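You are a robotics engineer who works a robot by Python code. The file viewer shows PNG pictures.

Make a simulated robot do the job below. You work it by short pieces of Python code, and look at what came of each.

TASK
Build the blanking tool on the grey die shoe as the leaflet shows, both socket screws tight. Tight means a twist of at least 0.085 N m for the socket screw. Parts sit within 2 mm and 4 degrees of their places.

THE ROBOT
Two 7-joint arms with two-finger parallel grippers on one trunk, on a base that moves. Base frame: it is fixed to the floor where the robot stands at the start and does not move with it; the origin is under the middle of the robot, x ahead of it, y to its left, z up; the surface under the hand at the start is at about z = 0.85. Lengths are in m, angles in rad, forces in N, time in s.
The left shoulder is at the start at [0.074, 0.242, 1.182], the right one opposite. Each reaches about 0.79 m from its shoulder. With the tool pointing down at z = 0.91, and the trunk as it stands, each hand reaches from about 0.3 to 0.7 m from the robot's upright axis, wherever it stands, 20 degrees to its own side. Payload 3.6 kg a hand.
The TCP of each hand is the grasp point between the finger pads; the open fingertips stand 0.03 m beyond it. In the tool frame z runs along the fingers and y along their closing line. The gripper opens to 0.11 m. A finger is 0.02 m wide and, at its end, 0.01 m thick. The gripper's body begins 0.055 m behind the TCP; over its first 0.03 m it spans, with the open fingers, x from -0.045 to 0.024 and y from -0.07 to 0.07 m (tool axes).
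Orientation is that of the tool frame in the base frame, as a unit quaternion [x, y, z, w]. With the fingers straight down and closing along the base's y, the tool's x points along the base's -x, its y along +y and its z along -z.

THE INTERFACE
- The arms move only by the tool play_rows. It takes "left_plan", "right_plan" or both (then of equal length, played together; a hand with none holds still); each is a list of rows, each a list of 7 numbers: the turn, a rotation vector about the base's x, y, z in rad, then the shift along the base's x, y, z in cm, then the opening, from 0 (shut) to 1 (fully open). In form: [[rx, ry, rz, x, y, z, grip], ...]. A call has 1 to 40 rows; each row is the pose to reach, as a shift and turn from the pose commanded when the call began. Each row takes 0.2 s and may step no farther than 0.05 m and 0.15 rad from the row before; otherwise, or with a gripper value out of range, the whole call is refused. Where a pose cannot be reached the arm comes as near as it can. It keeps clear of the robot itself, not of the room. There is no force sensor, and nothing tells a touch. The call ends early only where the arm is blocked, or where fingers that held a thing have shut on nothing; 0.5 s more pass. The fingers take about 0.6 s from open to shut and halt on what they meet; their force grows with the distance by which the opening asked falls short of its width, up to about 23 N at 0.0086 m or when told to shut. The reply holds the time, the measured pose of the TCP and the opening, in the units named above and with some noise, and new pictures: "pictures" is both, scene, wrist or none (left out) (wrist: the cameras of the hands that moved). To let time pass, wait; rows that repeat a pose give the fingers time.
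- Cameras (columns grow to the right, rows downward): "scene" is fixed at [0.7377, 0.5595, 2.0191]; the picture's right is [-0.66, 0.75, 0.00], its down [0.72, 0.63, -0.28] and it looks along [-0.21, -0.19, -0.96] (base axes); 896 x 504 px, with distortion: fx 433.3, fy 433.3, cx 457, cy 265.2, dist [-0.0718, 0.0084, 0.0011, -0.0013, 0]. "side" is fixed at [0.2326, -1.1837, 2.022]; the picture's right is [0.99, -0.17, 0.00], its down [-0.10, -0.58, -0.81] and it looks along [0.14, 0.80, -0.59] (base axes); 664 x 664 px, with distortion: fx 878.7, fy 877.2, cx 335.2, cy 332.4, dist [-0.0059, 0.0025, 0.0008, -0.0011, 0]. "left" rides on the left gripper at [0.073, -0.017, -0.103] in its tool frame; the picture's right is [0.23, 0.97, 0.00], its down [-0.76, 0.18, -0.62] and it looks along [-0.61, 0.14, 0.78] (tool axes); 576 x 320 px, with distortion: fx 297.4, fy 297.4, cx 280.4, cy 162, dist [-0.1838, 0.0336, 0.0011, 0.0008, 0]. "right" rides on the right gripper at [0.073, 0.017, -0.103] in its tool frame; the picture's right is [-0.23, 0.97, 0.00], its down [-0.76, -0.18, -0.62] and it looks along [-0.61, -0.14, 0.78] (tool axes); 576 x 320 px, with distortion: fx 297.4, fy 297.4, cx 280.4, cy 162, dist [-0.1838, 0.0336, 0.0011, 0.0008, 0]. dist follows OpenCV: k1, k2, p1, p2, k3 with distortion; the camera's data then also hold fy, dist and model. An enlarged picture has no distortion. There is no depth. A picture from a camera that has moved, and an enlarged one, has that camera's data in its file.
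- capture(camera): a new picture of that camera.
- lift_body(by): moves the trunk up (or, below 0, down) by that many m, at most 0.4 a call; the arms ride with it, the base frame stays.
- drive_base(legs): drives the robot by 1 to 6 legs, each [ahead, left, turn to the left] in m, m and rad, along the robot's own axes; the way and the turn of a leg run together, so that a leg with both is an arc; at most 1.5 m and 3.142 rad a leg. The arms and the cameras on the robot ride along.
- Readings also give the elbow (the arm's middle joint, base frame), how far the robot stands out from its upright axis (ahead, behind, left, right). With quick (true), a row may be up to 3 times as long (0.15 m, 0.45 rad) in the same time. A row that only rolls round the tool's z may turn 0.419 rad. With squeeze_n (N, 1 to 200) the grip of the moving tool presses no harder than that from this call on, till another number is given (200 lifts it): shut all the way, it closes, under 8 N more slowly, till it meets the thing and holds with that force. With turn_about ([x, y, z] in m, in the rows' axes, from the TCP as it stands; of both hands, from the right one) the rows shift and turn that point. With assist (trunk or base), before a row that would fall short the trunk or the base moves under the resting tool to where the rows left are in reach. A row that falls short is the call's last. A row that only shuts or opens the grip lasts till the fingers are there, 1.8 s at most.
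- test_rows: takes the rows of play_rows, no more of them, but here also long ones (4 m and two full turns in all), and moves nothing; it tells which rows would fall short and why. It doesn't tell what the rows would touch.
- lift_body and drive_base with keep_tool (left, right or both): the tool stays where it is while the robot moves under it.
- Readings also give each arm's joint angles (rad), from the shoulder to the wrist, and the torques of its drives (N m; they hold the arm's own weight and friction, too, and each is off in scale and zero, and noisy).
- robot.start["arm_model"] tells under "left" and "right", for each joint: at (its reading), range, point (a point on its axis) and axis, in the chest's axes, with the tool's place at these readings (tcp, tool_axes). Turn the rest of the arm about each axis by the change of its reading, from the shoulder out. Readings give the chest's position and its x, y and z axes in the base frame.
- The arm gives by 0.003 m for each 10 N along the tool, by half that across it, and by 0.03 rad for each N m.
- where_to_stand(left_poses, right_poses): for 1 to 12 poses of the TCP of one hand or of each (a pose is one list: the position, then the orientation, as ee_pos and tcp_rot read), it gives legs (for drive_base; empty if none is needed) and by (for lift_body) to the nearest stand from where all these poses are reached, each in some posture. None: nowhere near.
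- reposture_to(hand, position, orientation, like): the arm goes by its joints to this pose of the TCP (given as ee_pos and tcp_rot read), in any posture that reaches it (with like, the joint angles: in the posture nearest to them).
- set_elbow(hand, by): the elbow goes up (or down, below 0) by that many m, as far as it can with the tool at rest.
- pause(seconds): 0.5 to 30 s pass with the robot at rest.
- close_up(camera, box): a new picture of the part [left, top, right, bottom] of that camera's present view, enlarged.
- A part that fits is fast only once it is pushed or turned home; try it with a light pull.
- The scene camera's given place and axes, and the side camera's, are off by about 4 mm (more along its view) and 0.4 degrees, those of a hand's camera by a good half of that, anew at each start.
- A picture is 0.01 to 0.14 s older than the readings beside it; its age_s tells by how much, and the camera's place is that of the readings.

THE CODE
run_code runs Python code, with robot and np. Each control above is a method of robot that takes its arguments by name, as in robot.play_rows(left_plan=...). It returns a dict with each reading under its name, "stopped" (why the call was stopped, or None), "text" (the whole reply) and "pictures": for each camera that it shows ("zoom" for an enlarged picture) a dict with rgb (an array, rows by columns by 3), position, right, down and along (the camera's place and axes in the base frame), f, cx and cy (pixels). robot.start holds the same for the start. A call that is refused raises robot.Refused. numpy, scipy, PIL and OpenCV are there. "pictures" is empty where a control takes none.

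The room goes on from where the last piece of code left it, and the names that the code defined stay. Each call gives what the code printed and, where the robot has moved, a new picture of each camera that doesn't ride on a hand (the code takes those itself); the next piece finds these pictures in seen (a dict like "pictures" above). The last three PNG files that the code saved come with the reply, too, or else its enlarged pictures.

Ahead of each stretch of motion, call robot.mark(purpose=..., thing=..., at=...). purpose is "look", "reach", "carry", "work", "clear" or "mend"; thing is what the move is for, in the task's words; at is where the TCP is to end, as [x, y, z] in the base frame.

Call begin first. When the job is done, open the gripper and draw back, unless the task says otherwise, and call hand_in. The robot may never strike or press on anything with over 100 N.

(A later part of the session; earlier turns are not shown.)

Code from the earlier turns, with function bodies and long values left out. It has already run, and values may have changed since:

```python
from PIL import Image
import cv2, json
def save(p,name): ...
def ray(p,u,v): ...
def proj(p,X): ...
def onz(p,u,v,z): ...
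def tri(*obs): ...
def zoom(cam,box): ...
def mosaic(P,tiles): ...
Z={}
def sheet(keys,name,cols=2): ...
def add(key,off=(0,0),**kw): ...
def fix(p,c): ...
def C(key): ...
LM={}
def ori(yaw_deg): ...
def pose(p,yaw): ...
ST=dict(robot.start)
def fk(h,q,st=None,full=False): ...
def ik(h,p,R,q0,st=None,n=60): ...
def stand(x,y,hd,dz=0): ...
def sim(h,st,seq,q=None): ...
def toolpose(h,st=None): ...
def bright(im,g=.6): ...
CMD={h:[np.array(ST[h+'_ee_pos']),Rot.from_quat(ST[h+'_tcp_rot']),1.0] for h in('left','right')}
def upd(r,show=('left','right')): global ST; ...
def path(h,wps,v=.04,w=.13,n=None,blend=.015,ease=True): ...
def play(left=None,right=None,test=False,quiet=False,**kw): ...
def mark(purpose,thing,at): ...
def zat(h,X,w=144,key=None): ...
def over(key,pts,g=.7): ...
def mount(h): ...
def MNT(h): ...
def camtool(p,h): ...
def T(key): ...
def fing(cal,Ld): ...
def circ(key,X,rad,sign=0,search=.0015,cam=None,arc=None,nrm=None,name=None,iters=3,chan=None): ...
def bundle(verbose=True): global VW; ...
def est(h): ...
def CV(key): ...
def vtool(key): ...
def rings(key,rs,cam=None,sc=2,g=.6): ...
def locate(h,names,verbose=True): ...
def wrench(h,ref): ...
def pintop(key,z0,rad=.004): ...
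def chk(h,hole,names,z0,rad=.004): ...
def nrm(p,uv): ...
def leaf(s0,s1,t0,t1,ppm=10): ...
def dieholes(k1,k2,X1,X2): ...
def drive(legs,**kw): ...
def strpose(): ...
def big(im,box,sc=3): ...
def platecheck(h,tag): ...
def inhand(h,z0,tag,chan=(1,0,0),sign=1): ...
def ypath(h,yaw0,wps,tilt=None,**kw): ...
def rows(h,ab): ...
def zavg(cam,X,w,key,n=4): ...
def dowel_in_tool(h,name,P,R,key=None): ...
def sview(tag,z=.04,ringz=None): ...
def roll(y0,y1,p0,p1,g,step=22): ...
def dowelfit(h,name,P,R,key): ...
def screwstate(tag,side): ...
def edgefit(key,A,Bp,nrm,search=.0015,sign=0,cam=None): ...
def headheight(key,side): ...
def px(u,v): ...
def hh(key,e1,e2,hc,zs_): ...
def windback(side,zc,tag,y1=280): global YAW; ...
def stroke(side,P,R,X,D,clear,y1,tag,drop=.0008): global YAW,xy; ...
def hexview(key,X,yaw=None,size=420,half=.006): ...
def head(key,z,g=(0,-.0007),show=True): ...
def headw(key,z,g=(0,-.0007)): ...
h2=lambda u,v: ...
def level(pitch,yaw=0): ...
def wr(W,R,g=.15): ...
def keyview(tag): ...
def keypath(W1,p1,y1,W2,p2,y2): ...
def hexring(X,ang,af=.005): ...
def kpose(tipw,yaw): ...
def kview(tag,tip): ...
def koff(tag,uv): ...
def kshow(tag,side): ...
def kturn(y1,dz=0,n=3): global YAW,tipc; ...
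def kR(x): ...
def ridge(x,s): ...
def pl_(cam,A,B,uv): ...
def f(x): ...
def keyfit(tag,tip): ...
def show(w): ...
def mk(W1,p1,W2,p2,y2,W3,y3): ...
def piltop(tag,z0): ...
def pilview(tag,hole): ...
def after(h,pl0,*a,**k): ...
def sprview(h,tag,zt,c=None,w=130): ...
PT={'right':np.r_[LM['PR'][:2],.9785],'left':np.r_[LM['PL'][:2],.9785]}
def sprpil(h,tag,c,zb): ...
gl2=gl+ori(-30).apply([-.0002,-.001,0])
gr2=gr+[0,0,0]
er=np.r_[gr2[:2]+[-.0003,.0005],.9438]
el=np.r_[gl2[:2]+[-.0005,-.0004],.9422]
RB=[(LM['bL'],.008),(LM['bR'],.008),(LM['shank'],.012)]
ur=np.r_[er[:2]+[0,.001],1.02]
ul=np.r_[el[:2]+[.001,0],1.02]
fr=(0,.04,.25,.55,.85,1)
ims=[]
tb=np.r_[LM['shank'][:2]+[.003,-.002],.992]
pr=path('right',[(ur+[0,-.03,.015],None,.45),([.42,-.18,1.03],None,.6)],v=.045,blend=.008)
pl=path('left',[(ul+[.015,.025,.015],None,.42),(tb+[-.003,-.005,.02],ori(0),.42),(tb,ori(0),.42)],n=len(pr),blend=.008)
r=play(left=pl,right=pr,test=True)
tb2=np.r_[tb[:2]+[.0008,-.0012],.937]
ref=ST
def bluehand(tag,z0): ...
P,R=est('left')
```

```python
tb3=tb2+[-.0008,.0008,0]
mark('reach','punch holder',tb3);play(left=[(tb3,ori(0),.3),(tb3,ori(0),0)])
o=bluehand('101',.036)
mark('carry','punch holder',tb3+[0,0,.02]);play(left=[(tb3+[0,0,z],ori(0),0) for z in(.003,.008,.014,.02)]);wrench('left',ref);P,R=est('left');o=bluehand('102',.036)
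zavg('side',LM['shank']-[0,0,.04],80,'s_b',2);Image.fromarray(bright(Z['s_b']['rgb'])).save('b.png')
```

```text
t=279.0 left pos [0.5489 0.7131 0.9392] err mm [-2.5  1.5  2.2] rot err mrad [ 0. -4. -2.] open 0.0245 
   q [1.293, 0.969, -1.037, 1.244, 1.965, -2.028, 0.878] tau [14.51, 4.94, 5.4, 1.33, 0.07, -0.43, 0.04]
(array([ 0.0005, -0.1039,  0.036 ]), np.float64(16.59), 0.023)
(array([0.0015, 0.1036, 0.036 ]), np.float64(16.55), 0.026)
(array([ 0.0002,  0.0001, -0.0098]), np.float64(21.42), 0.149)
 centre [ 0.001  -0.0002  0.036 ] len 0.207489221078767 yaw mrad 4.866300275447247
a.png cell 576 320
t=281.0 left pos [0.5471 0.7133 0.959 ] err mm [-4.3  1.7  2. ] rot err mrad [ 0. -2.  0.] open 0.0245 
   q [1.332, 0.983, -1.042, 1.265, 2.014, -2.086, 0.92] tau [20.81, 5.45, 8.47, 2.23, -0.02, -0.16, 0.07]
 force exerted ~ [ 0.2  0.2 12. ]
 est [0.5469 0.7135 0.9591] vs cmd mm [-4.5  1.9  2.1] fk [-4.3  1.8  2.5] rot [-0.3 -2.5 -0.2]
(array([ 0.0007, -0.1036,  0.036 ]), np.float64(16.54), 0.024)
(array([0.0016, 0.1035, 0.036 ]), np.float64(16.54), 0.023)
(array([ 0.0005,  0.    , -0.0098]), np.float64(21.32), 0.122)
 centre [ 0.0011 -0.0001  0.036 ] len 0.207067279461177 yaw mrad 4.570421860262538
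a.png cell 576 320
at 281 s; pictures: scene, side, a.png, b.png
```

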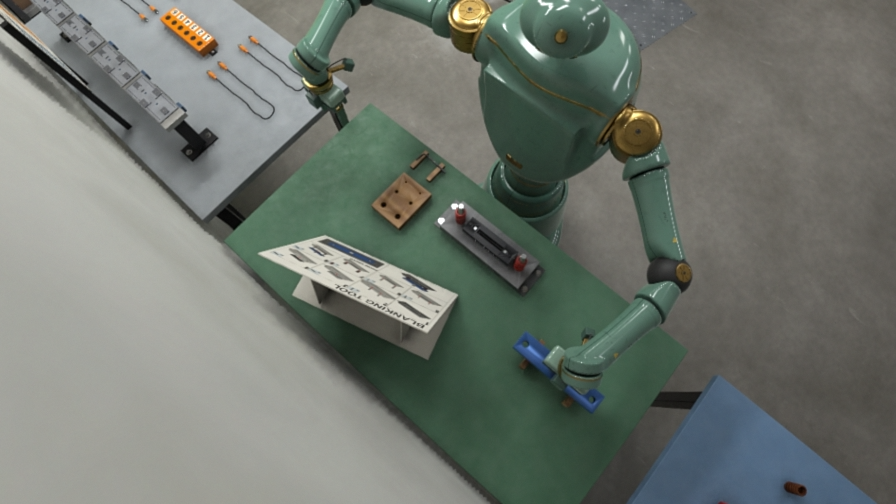

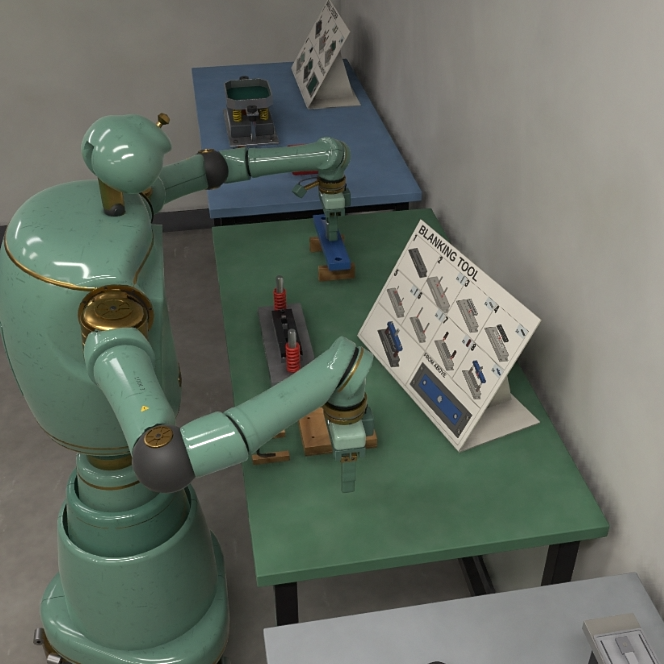

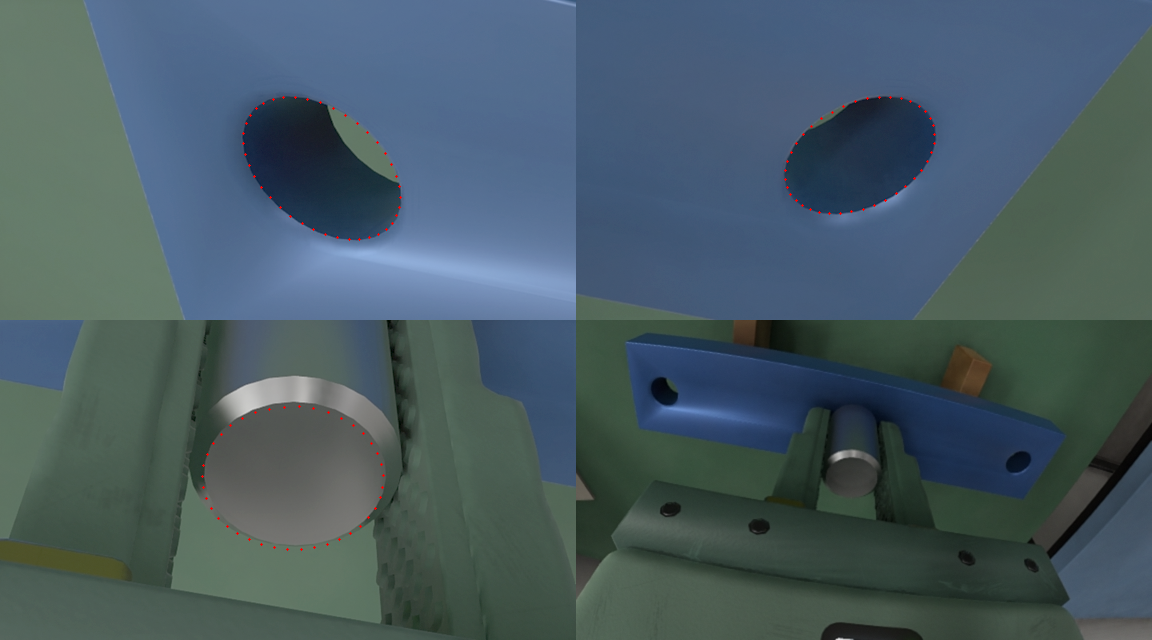

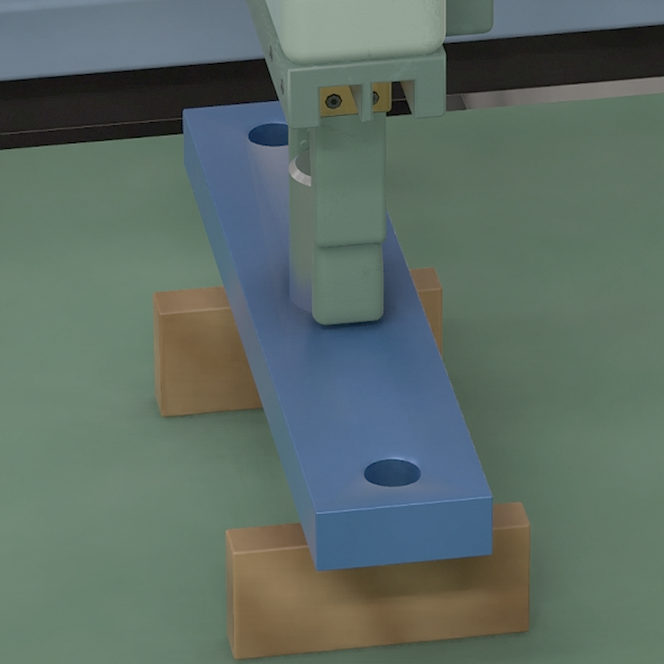

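```python
TP={}
for h,n in(('right','R'),('left','L')):
    ob=[]
    for cam,c in(('side','s'),('scene','c')):
        k=c+'_pt'+n;zavg(cam,PT[h],60,k,4)
        qs=[]
        for sg in(1,-1):
            q=circ(k,PT[h],.0064,sg,search=.0012);qs.append(q);print(k,sg,q)
    
Image.fromarray(np.vstack([np.hstack([rings(c+'_pt'+n,[(PT[h],.0064)],C(c+'_pt'+n),2)[Z[c+'_pt'+n]['rgb'].shape[0]-250:Z[c+'_pt'+n]['rgb'].shape[0]+250,Z[c+'_pt'+n]['rgb'].shape[1]-250:Z[c+'_pt'+n]['rgb'].shape[1]+250] for c in 'sc']) for h,n in(('right','R'),('left','L'))])).save('b.png')
P0=CMD['left'][0]
tg=np.array([.3899+.0011+.0025,.3633-.002,1.041])
pl=path('left',[(P0+[0,0,.035],None,0),([.50,.58,1.048],None,0),([.445,.40,1.05],None,0),(tg+[.012,.002,.008],None,0),(tg,None,0)],v=.028,blend=.014)
for p,R,g in pl: print(np.round(p,3),end=' ')
r=play(left=pl,test=True)
```

```text
s_ptR 1 (array([0.3901, 0.2593, 0.9785]), np.float64(13.68), 0.141)
s_ptR -1 (array([0.3901, 0.2583, 0.9785]), np.float64(13.51), 0.116)
c_ptR 1 (array([0.3906, 0.2592, 0.9785]), np.float64(14.28), 0.084)
c_ptR -1 (array([0.3905, 0.2591, 0.9785]), np.float64(12.96), 0.031)
s_ptL 1 (array([0.3895, 0.4671, 0.9785]), np.float64(12.75), 0.069)
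s_ptL -1 (array([0.3896, 0.467 , 0.9785]), np.float64(14.39), 0.133)
c_ptL 1 (array([0.389 , 0.4667, 0.9785]), np.float64(12.7), 0.166)
c_ptL -1 (array([0.3896, 0.4672, 0.9785]), np.float64(12.81), 0.032)
[0.551 0.711 0.968] [0.55  0.708 0.986] [0.543 0.691 1.   ] [0.534 0.668 1.011] [0.525 0.644 1.021] [0.516 0.621 1.031] [0.507 0.597 1.041] [0.498 0.572 1.047] [0.49  0.547 1.048] [0.482 0.521 1.049] [0.474 0.495 1.049] [0.466 0.469 1.049] [0.458 0.443 1.05 ] [0.45  0.417 1.05 ] [0.437 0.394 1.05 ] [0.418 0.375 1.049] [0.402 0.365 1.045] [0.394 0.361 1.041] 18 rows: every row is in reach
at 281 s; pictures: scene, side, b.png
```

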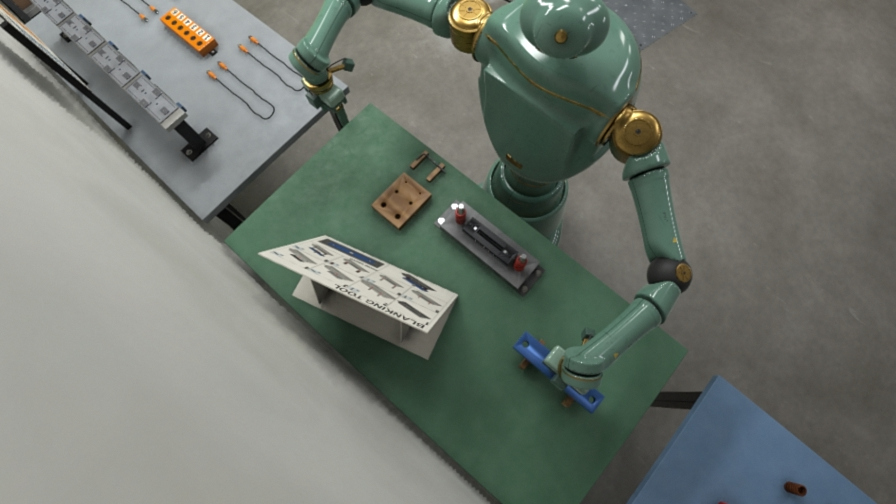

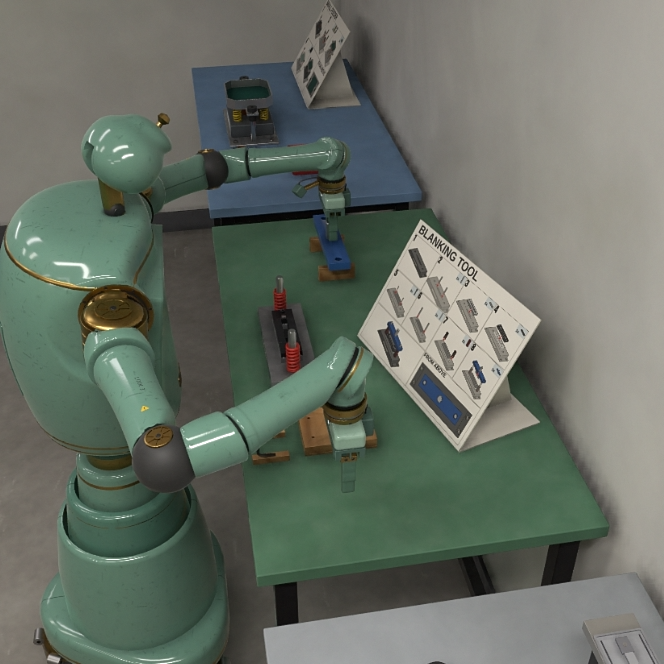

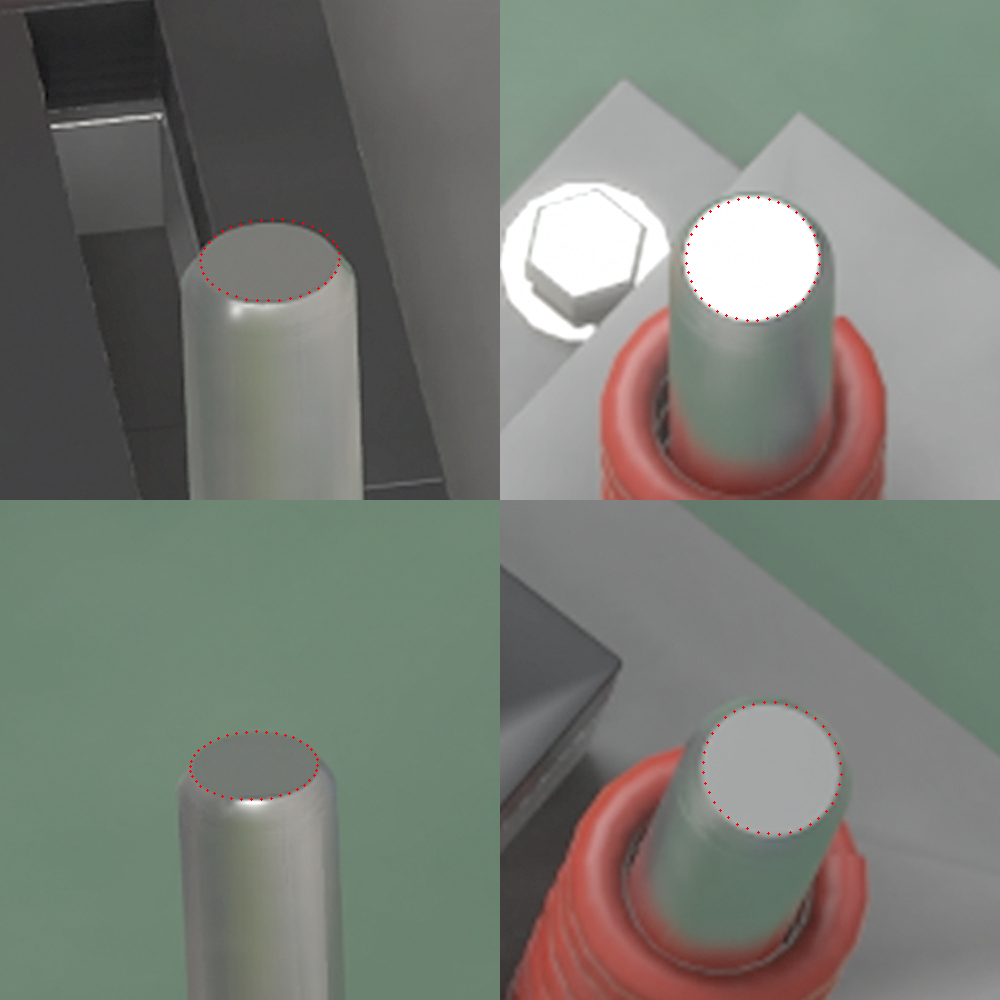

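```python
TP={'R':np.array([.3905,.2591,.9785]),'L':np.array([.3896,.4672,.9785])}
mark('carry','punch holder',tg);play(left=pl);ref=ST
def bluechk(tag,z0=.0366):
    P,R=est('left');o=bluehand(tag,z0);ims=[]
    for n,x in zip('RL',o):
        X=P+R.apply(x);print(n,'hole top by reading - pillar',(X-TP[n])*1000);row=[];ob=[]
        for cam,c in(('side','s'),('scene','c')):
            k=c+'_h'+n;zavg(cam,X-[0,0,.015],60,k,4)
            try:
                q=circ(k,X,.0082,1,search=.003,chan=(-1,0,1));q=circ(k,q[0],.0082,1,search=.001,chan=(-1,0,1));print('  ',cam,np.round((q[0]-TP[n])*1000,2),q[1:]);ob.append((C(k),*proj(C(k),q[0])))
            except Exception as e: q=[X];print(e)
            im=rings(k,[(np.r_[TP[n][:2],X[2]],.0082)],C(k),2);H,W=im.shape[:2];row.append(im[H//2-330:H//2+330,W//2-380:W//2+380])
        if len(ob)==2: t=tri(*ob);print('   tri',np.round((t[0]-TP[n])*1000,2),t[1])
        ims.append(np.hstack(row))
    Image.fromarray(np.vstack(ims)).save('b.png');return P,R,o
P,R,o=bluechk('103')
```

```text
t=285.0 left pos [0.3907 0.3648 1.0439] err mm [-2.8  3.5  2.9] rot err mrad [ 0. -2.  0.] open 0.0245 
   q [1.726, 0.578, -1.396, 2.11, 2.4, -2.135, 2.278] tau [18.04, 0.71, 8.91, -0.59, 0.08, 0.03, 0.1]
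 est [0.3904 0.3639 1.0437] vs cmd mm [-3.1  2.6  2.7] fk [-2.8  0.5  3.2] rot [ 0.9 -2.8  0.7]
(array([ 0.0008, -0.1035,  0.0366]), np.float64(16.56), 0.031)
(array([0.0008, 0.1033, 0.0366]), np.float64(16.57), 0.027)
(array([ 0.0009,  0.0001, -0.0092]), np.float64(21.18), 0.158)
 centre [ 0.0008 -0.0001  0.0366] len 0.20682050697401155 yaw mrad -0.007663162155645659
a.png cell 576 320
R hole top by reading - pillar [-0.7217  1.3796 28.5022]
   side [-0.69 -1.42 28.5 ] (np.float64(16.45), 0.076)
   scene [-0.01 -0.18 28.5 ] (np.float64(16.63), 0.031)
   tri [-0.43 -0.39 27.72] [0.15 0.15]
L hole top by reading - pillar [ 0.0252  0.1    28.6837]
   side [-0.56 -0.43 28.68] (np.float64(16.69), 0.182)
   scene [ 0.44 -0.44 28.68] (np.float64(16.62), 0.03)
   tri [-0.12 -0.35 28.43] [0.46 0.46]
at 285 s; pictures: scene, side, a.png, b.png
```

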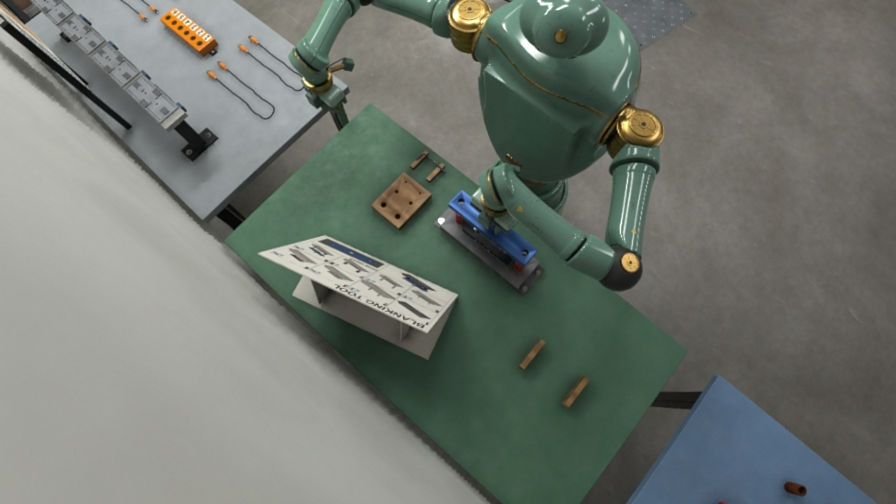

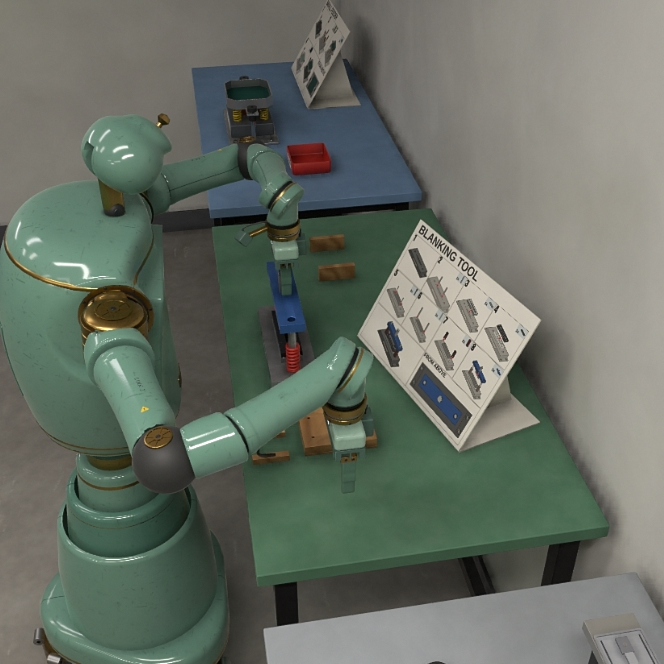

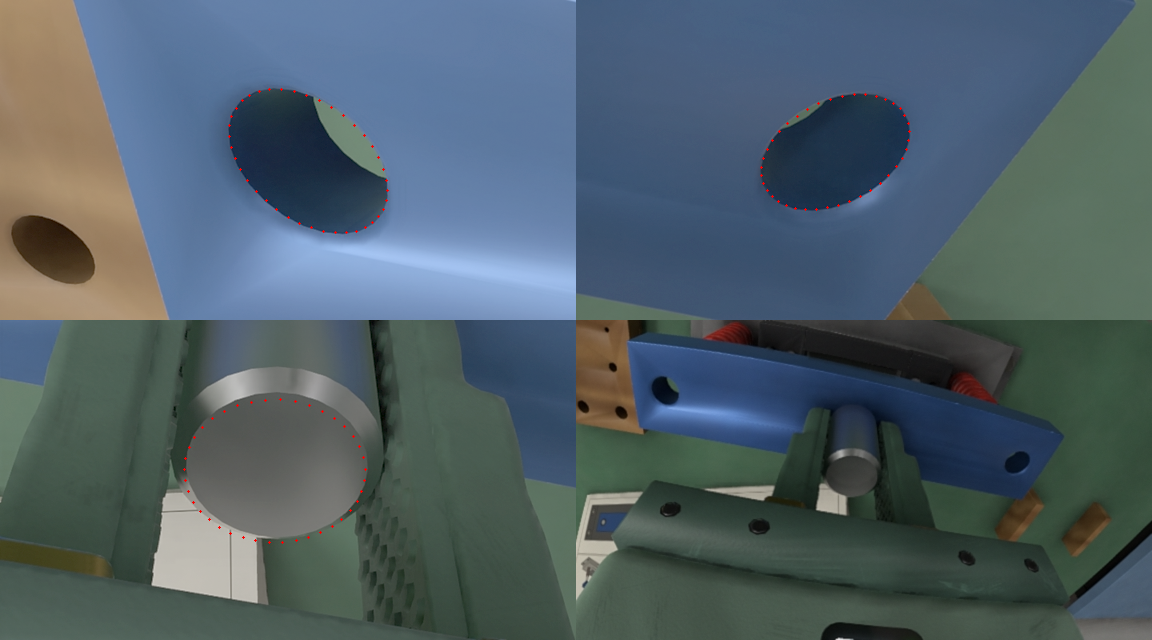

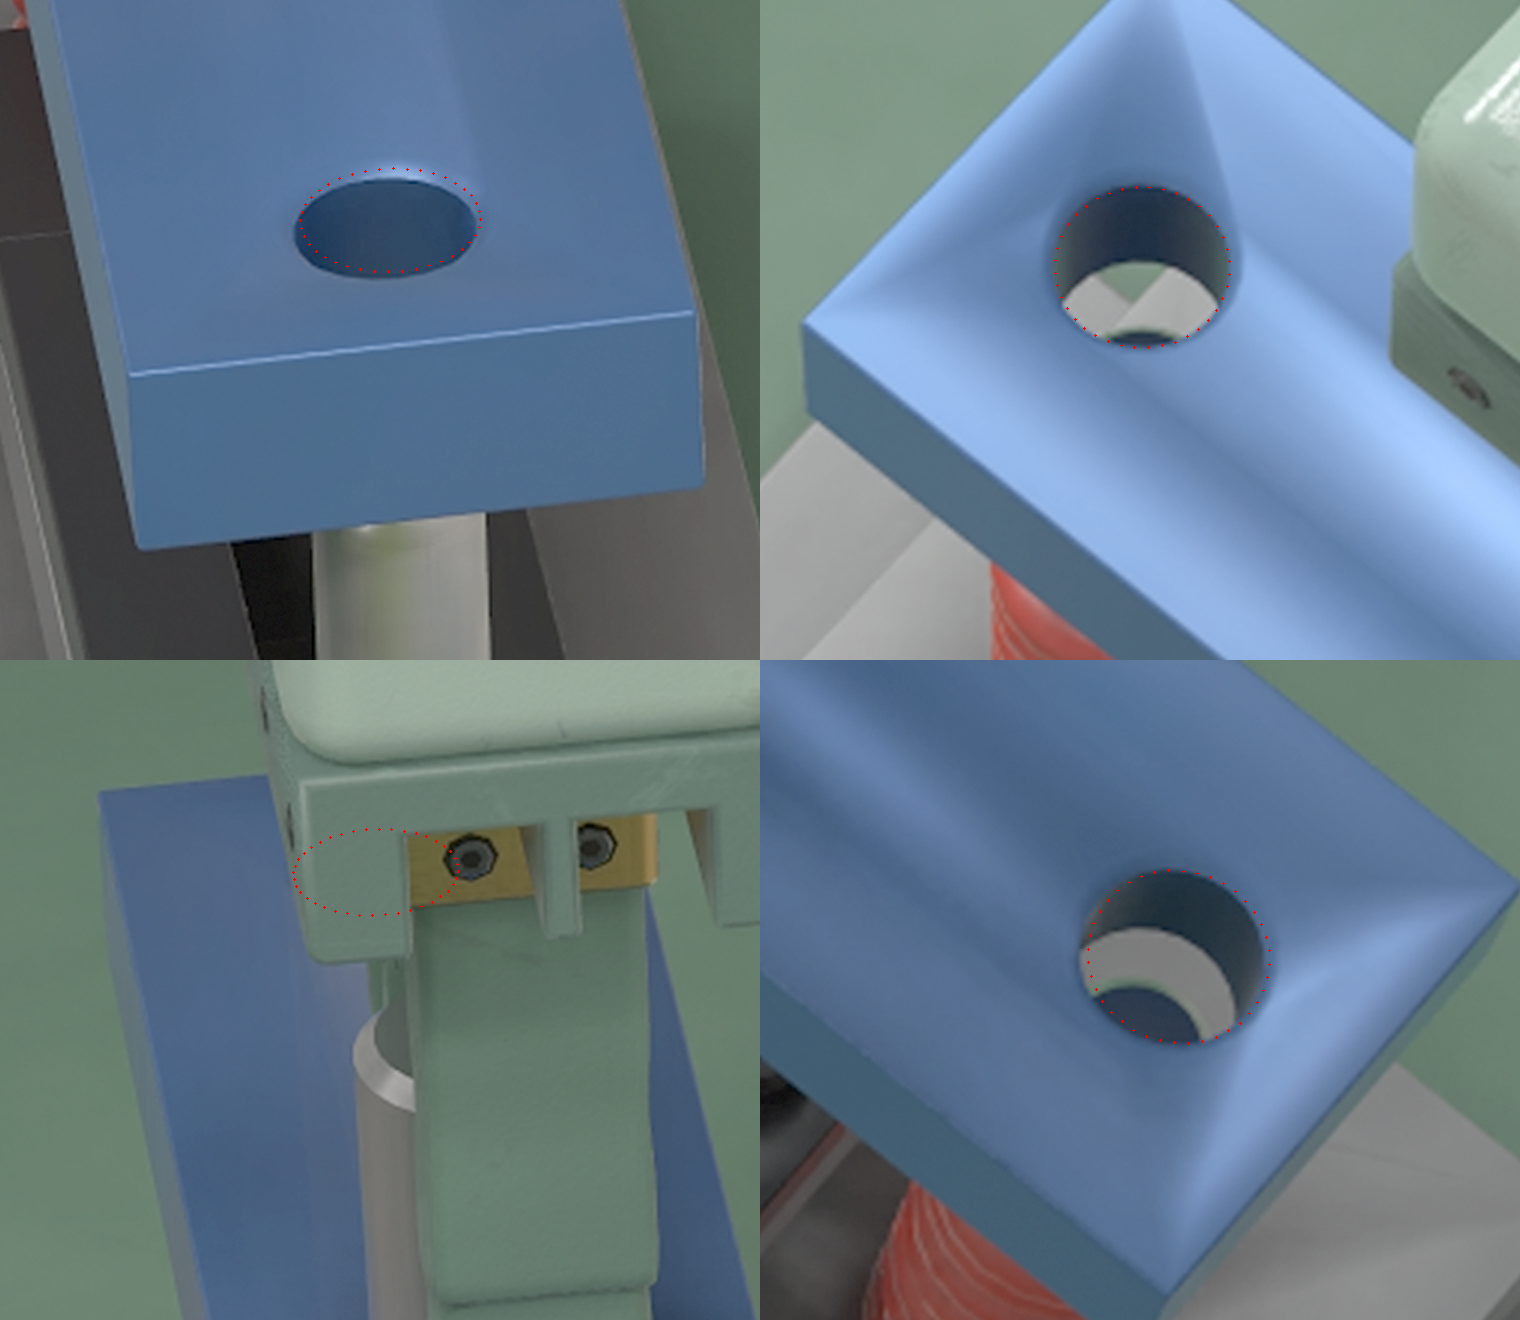

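```python
P0=CMD['left'][0]+[.0002,.0002,0]
mark('carry','punch holder',P0+[0,0,-.015])
play(left=[(P0+[0,0,z],ori(0),0) for z in(-.003,-.006,-.009,-.012,-.015)]);F=wrench('left',ref)
P,R,o=bluechk('104',.0374)
```

```text
t=286.9 left pos [0.3924 0.3643 1.0286] err mm [-1.3  2.8  2.6] rot err mrad [ 0. -2.  0.] open 0.0245 
   q [1.686, 0.585, -1.403, 2.117, 2.347, -2.121, 2.262] tau [17.74, 0.9, 9.05, -0.59, -0.06, -0.12, 0.01]
 force exerted ~ [ 0.7  0.4 -0.5]
 est [0.3909 0.3641 1.0283] vs cmd mm [-2.8  2.6  2.3] fk [-1.9  1.7  3.5] rot [ 0.1 -2.6  0.1]
(array([ 0.0005, -0.1038,  0.0374]), np.float64(16.61), 0.03)
(array([0.0007, 0.1037, 0.0374]), np.float64(16.63), 0.033)
(array([ 0.0005,  0.0003, -0.0084]), np.float64(21.39), 0.164)
 centre [ 0.0006 -0.      0.0374] len 0.20751218052637674 yaw mrad 0.7854107811158788
a.png cell 576 320
R hole top by reading - pillar [-0.0191  1.2534 12.4147]
   side [ 0.24  1.19 12.41] (np.float64(16.43), 0.09)
   scene [ 0.5   0.94 12.41] (np.float64(16.64), 0.039)
   tri [ 0.37  0.99 12.49] [0.16 0.16]
L hole top by reading - pillar [ 0.6992  0.6655 12.4249]
   side [ 0.08  1.75 12.42] (np.float64(16.54), 0.173)
   scene [ 0.89  0.95 12.42] (np.float64(16.67), 0.034)
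   tri [ 0.47  1.09 12.62] [0.48 0.48]
at 287 s; pictures: scene, side, a.png, b.png
```

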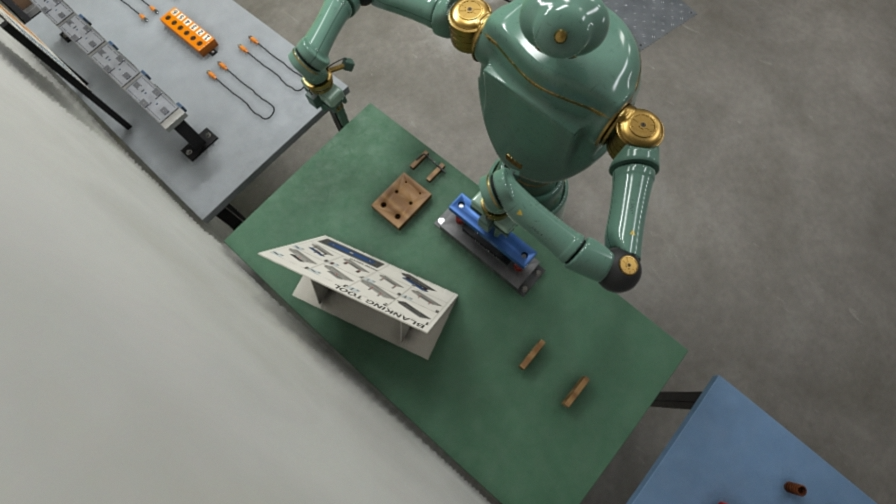

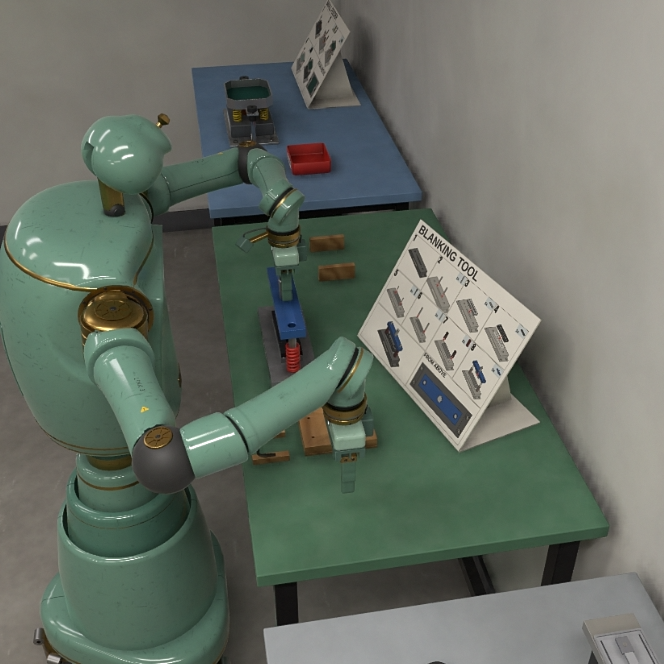

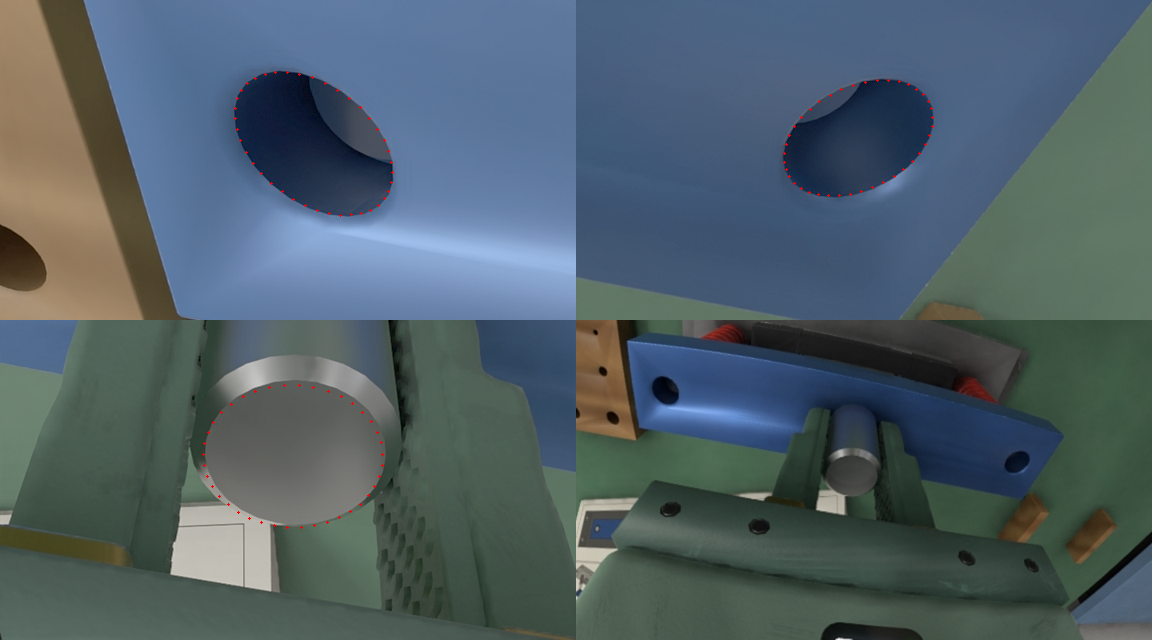

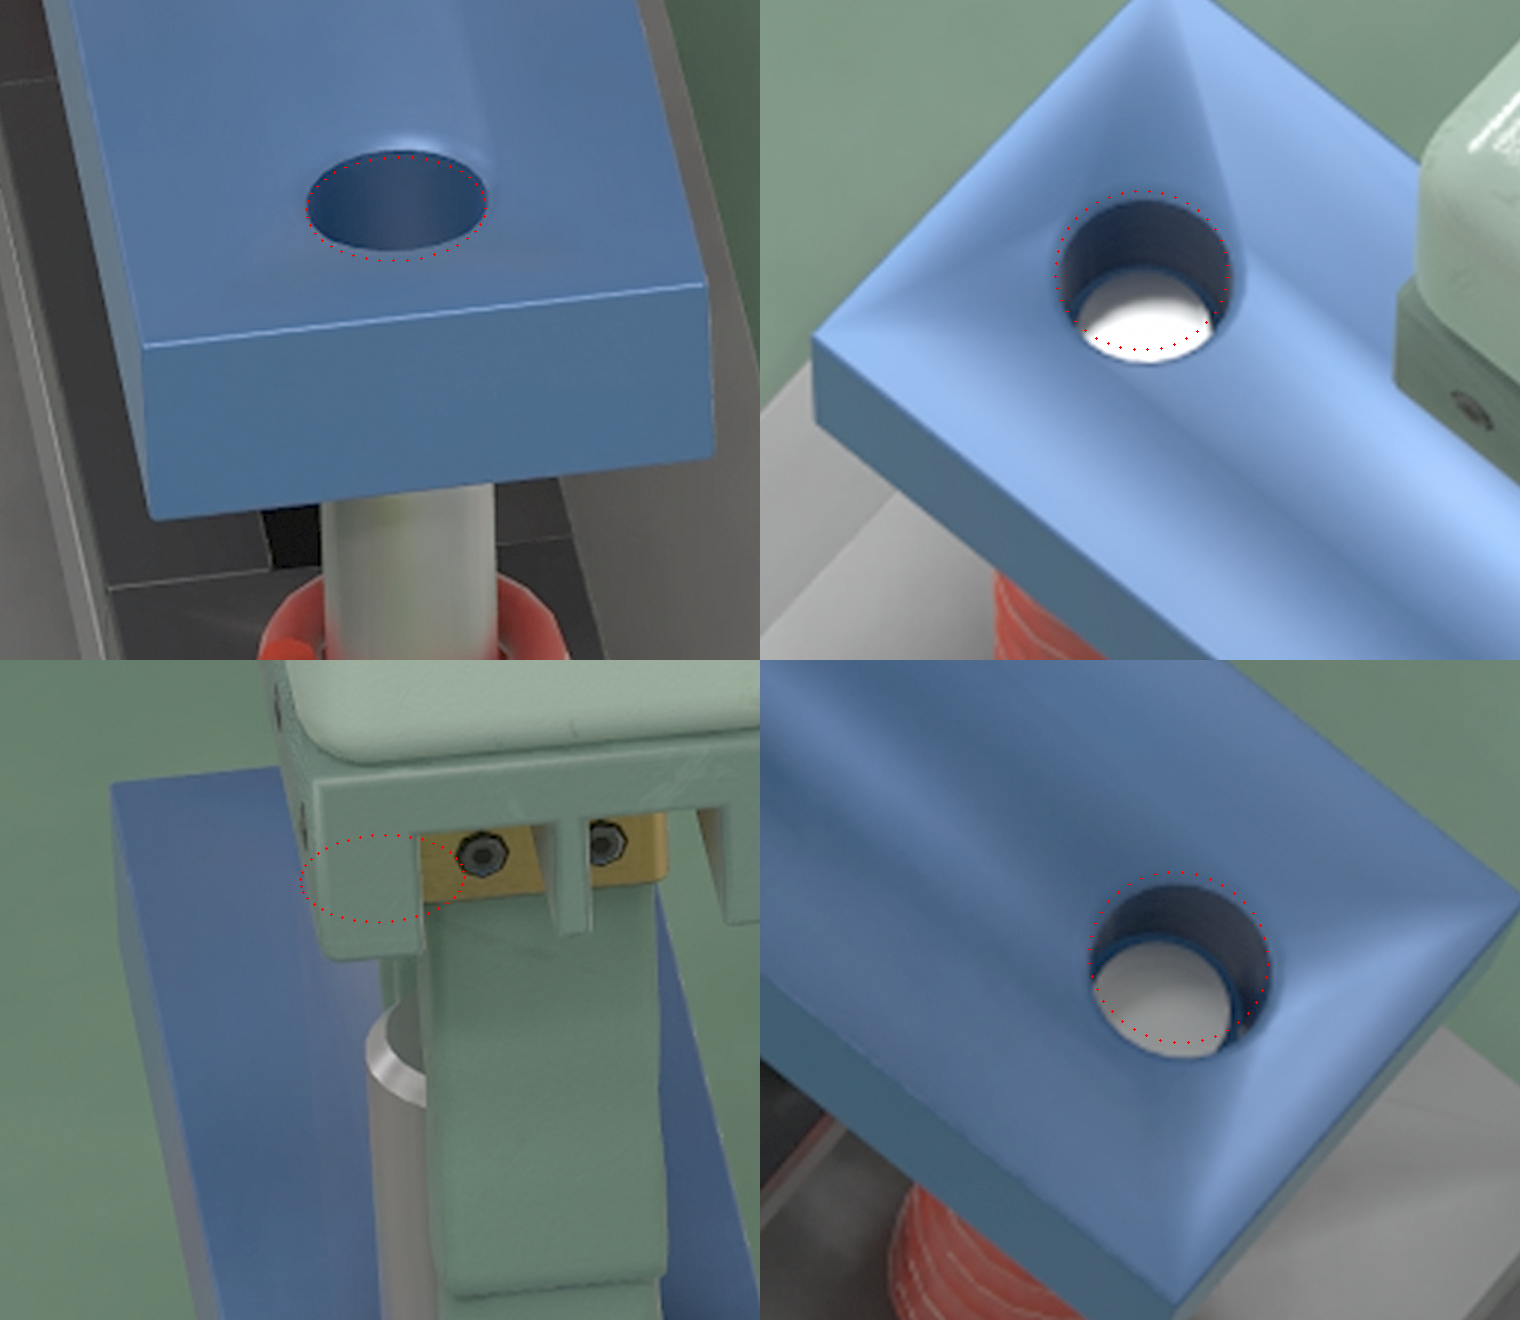

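```python
P0=CMD['left'][0]+[-.0003,-.0006,0]
mark('carry','punch holder',P0+[0,0,-.033])
play(left=[(P0+[0,0,z],ori(0),0) for z in(-.004,-.011,-.019,-.026,-.030,-.033)]);F=wrench('left',ref)
P,R=est('left')
def finalview():
    zavg('side',[.39,.30,.94],110,'s_f',3);zavg('scene',[.39,.363,.94],150,'c_f',3)
    Image.fromarray(cv2.resize(bright(Z['s_f']['rgb'],.7),None,fx=2,fy=2,interpolation=cv2.INTER_CUBIC)).save('a.png');Image.fromarray(cv2.resize(bright(Z['c_f']['rgb'],.7),None,fx=2,fy=2,interpolation=cv2.INTER_CUBIC)).save('b.png')
    Image.fromarray(cv2.resize(bright(robot.capture(camera='left')['pictures']['left']['rgb'],.7),None,fx=2,fy=2,interpolation=cv2.INTER_CUBIC)).save('c.png')
finalview()
```

```text
t=288.4 left pos [0.3914 0.365  0.9995] err mm [-2.   4.1  6.5] rot err mrad [ 0. -2.  0.] open 0.0245 
   q [1.609, 0.586, -1.422, 2.122, 2.246, -2.089, 2.239] tau [12.23, 0.68, 5.47, 0.21, 0.01, 0.39, -0.15]
 force exerted ~ [ -0.2  -2.3 -15.8]
 est [0.3909 0.3645 0.9995] vs cmd mm [-2.5  3.6  6.5] fk [-3.9  2.2  5.9] rot [-0.2 -2.4  0.8]
at 288 s; pictures: scene, side, a.png, b.png, c.png
```

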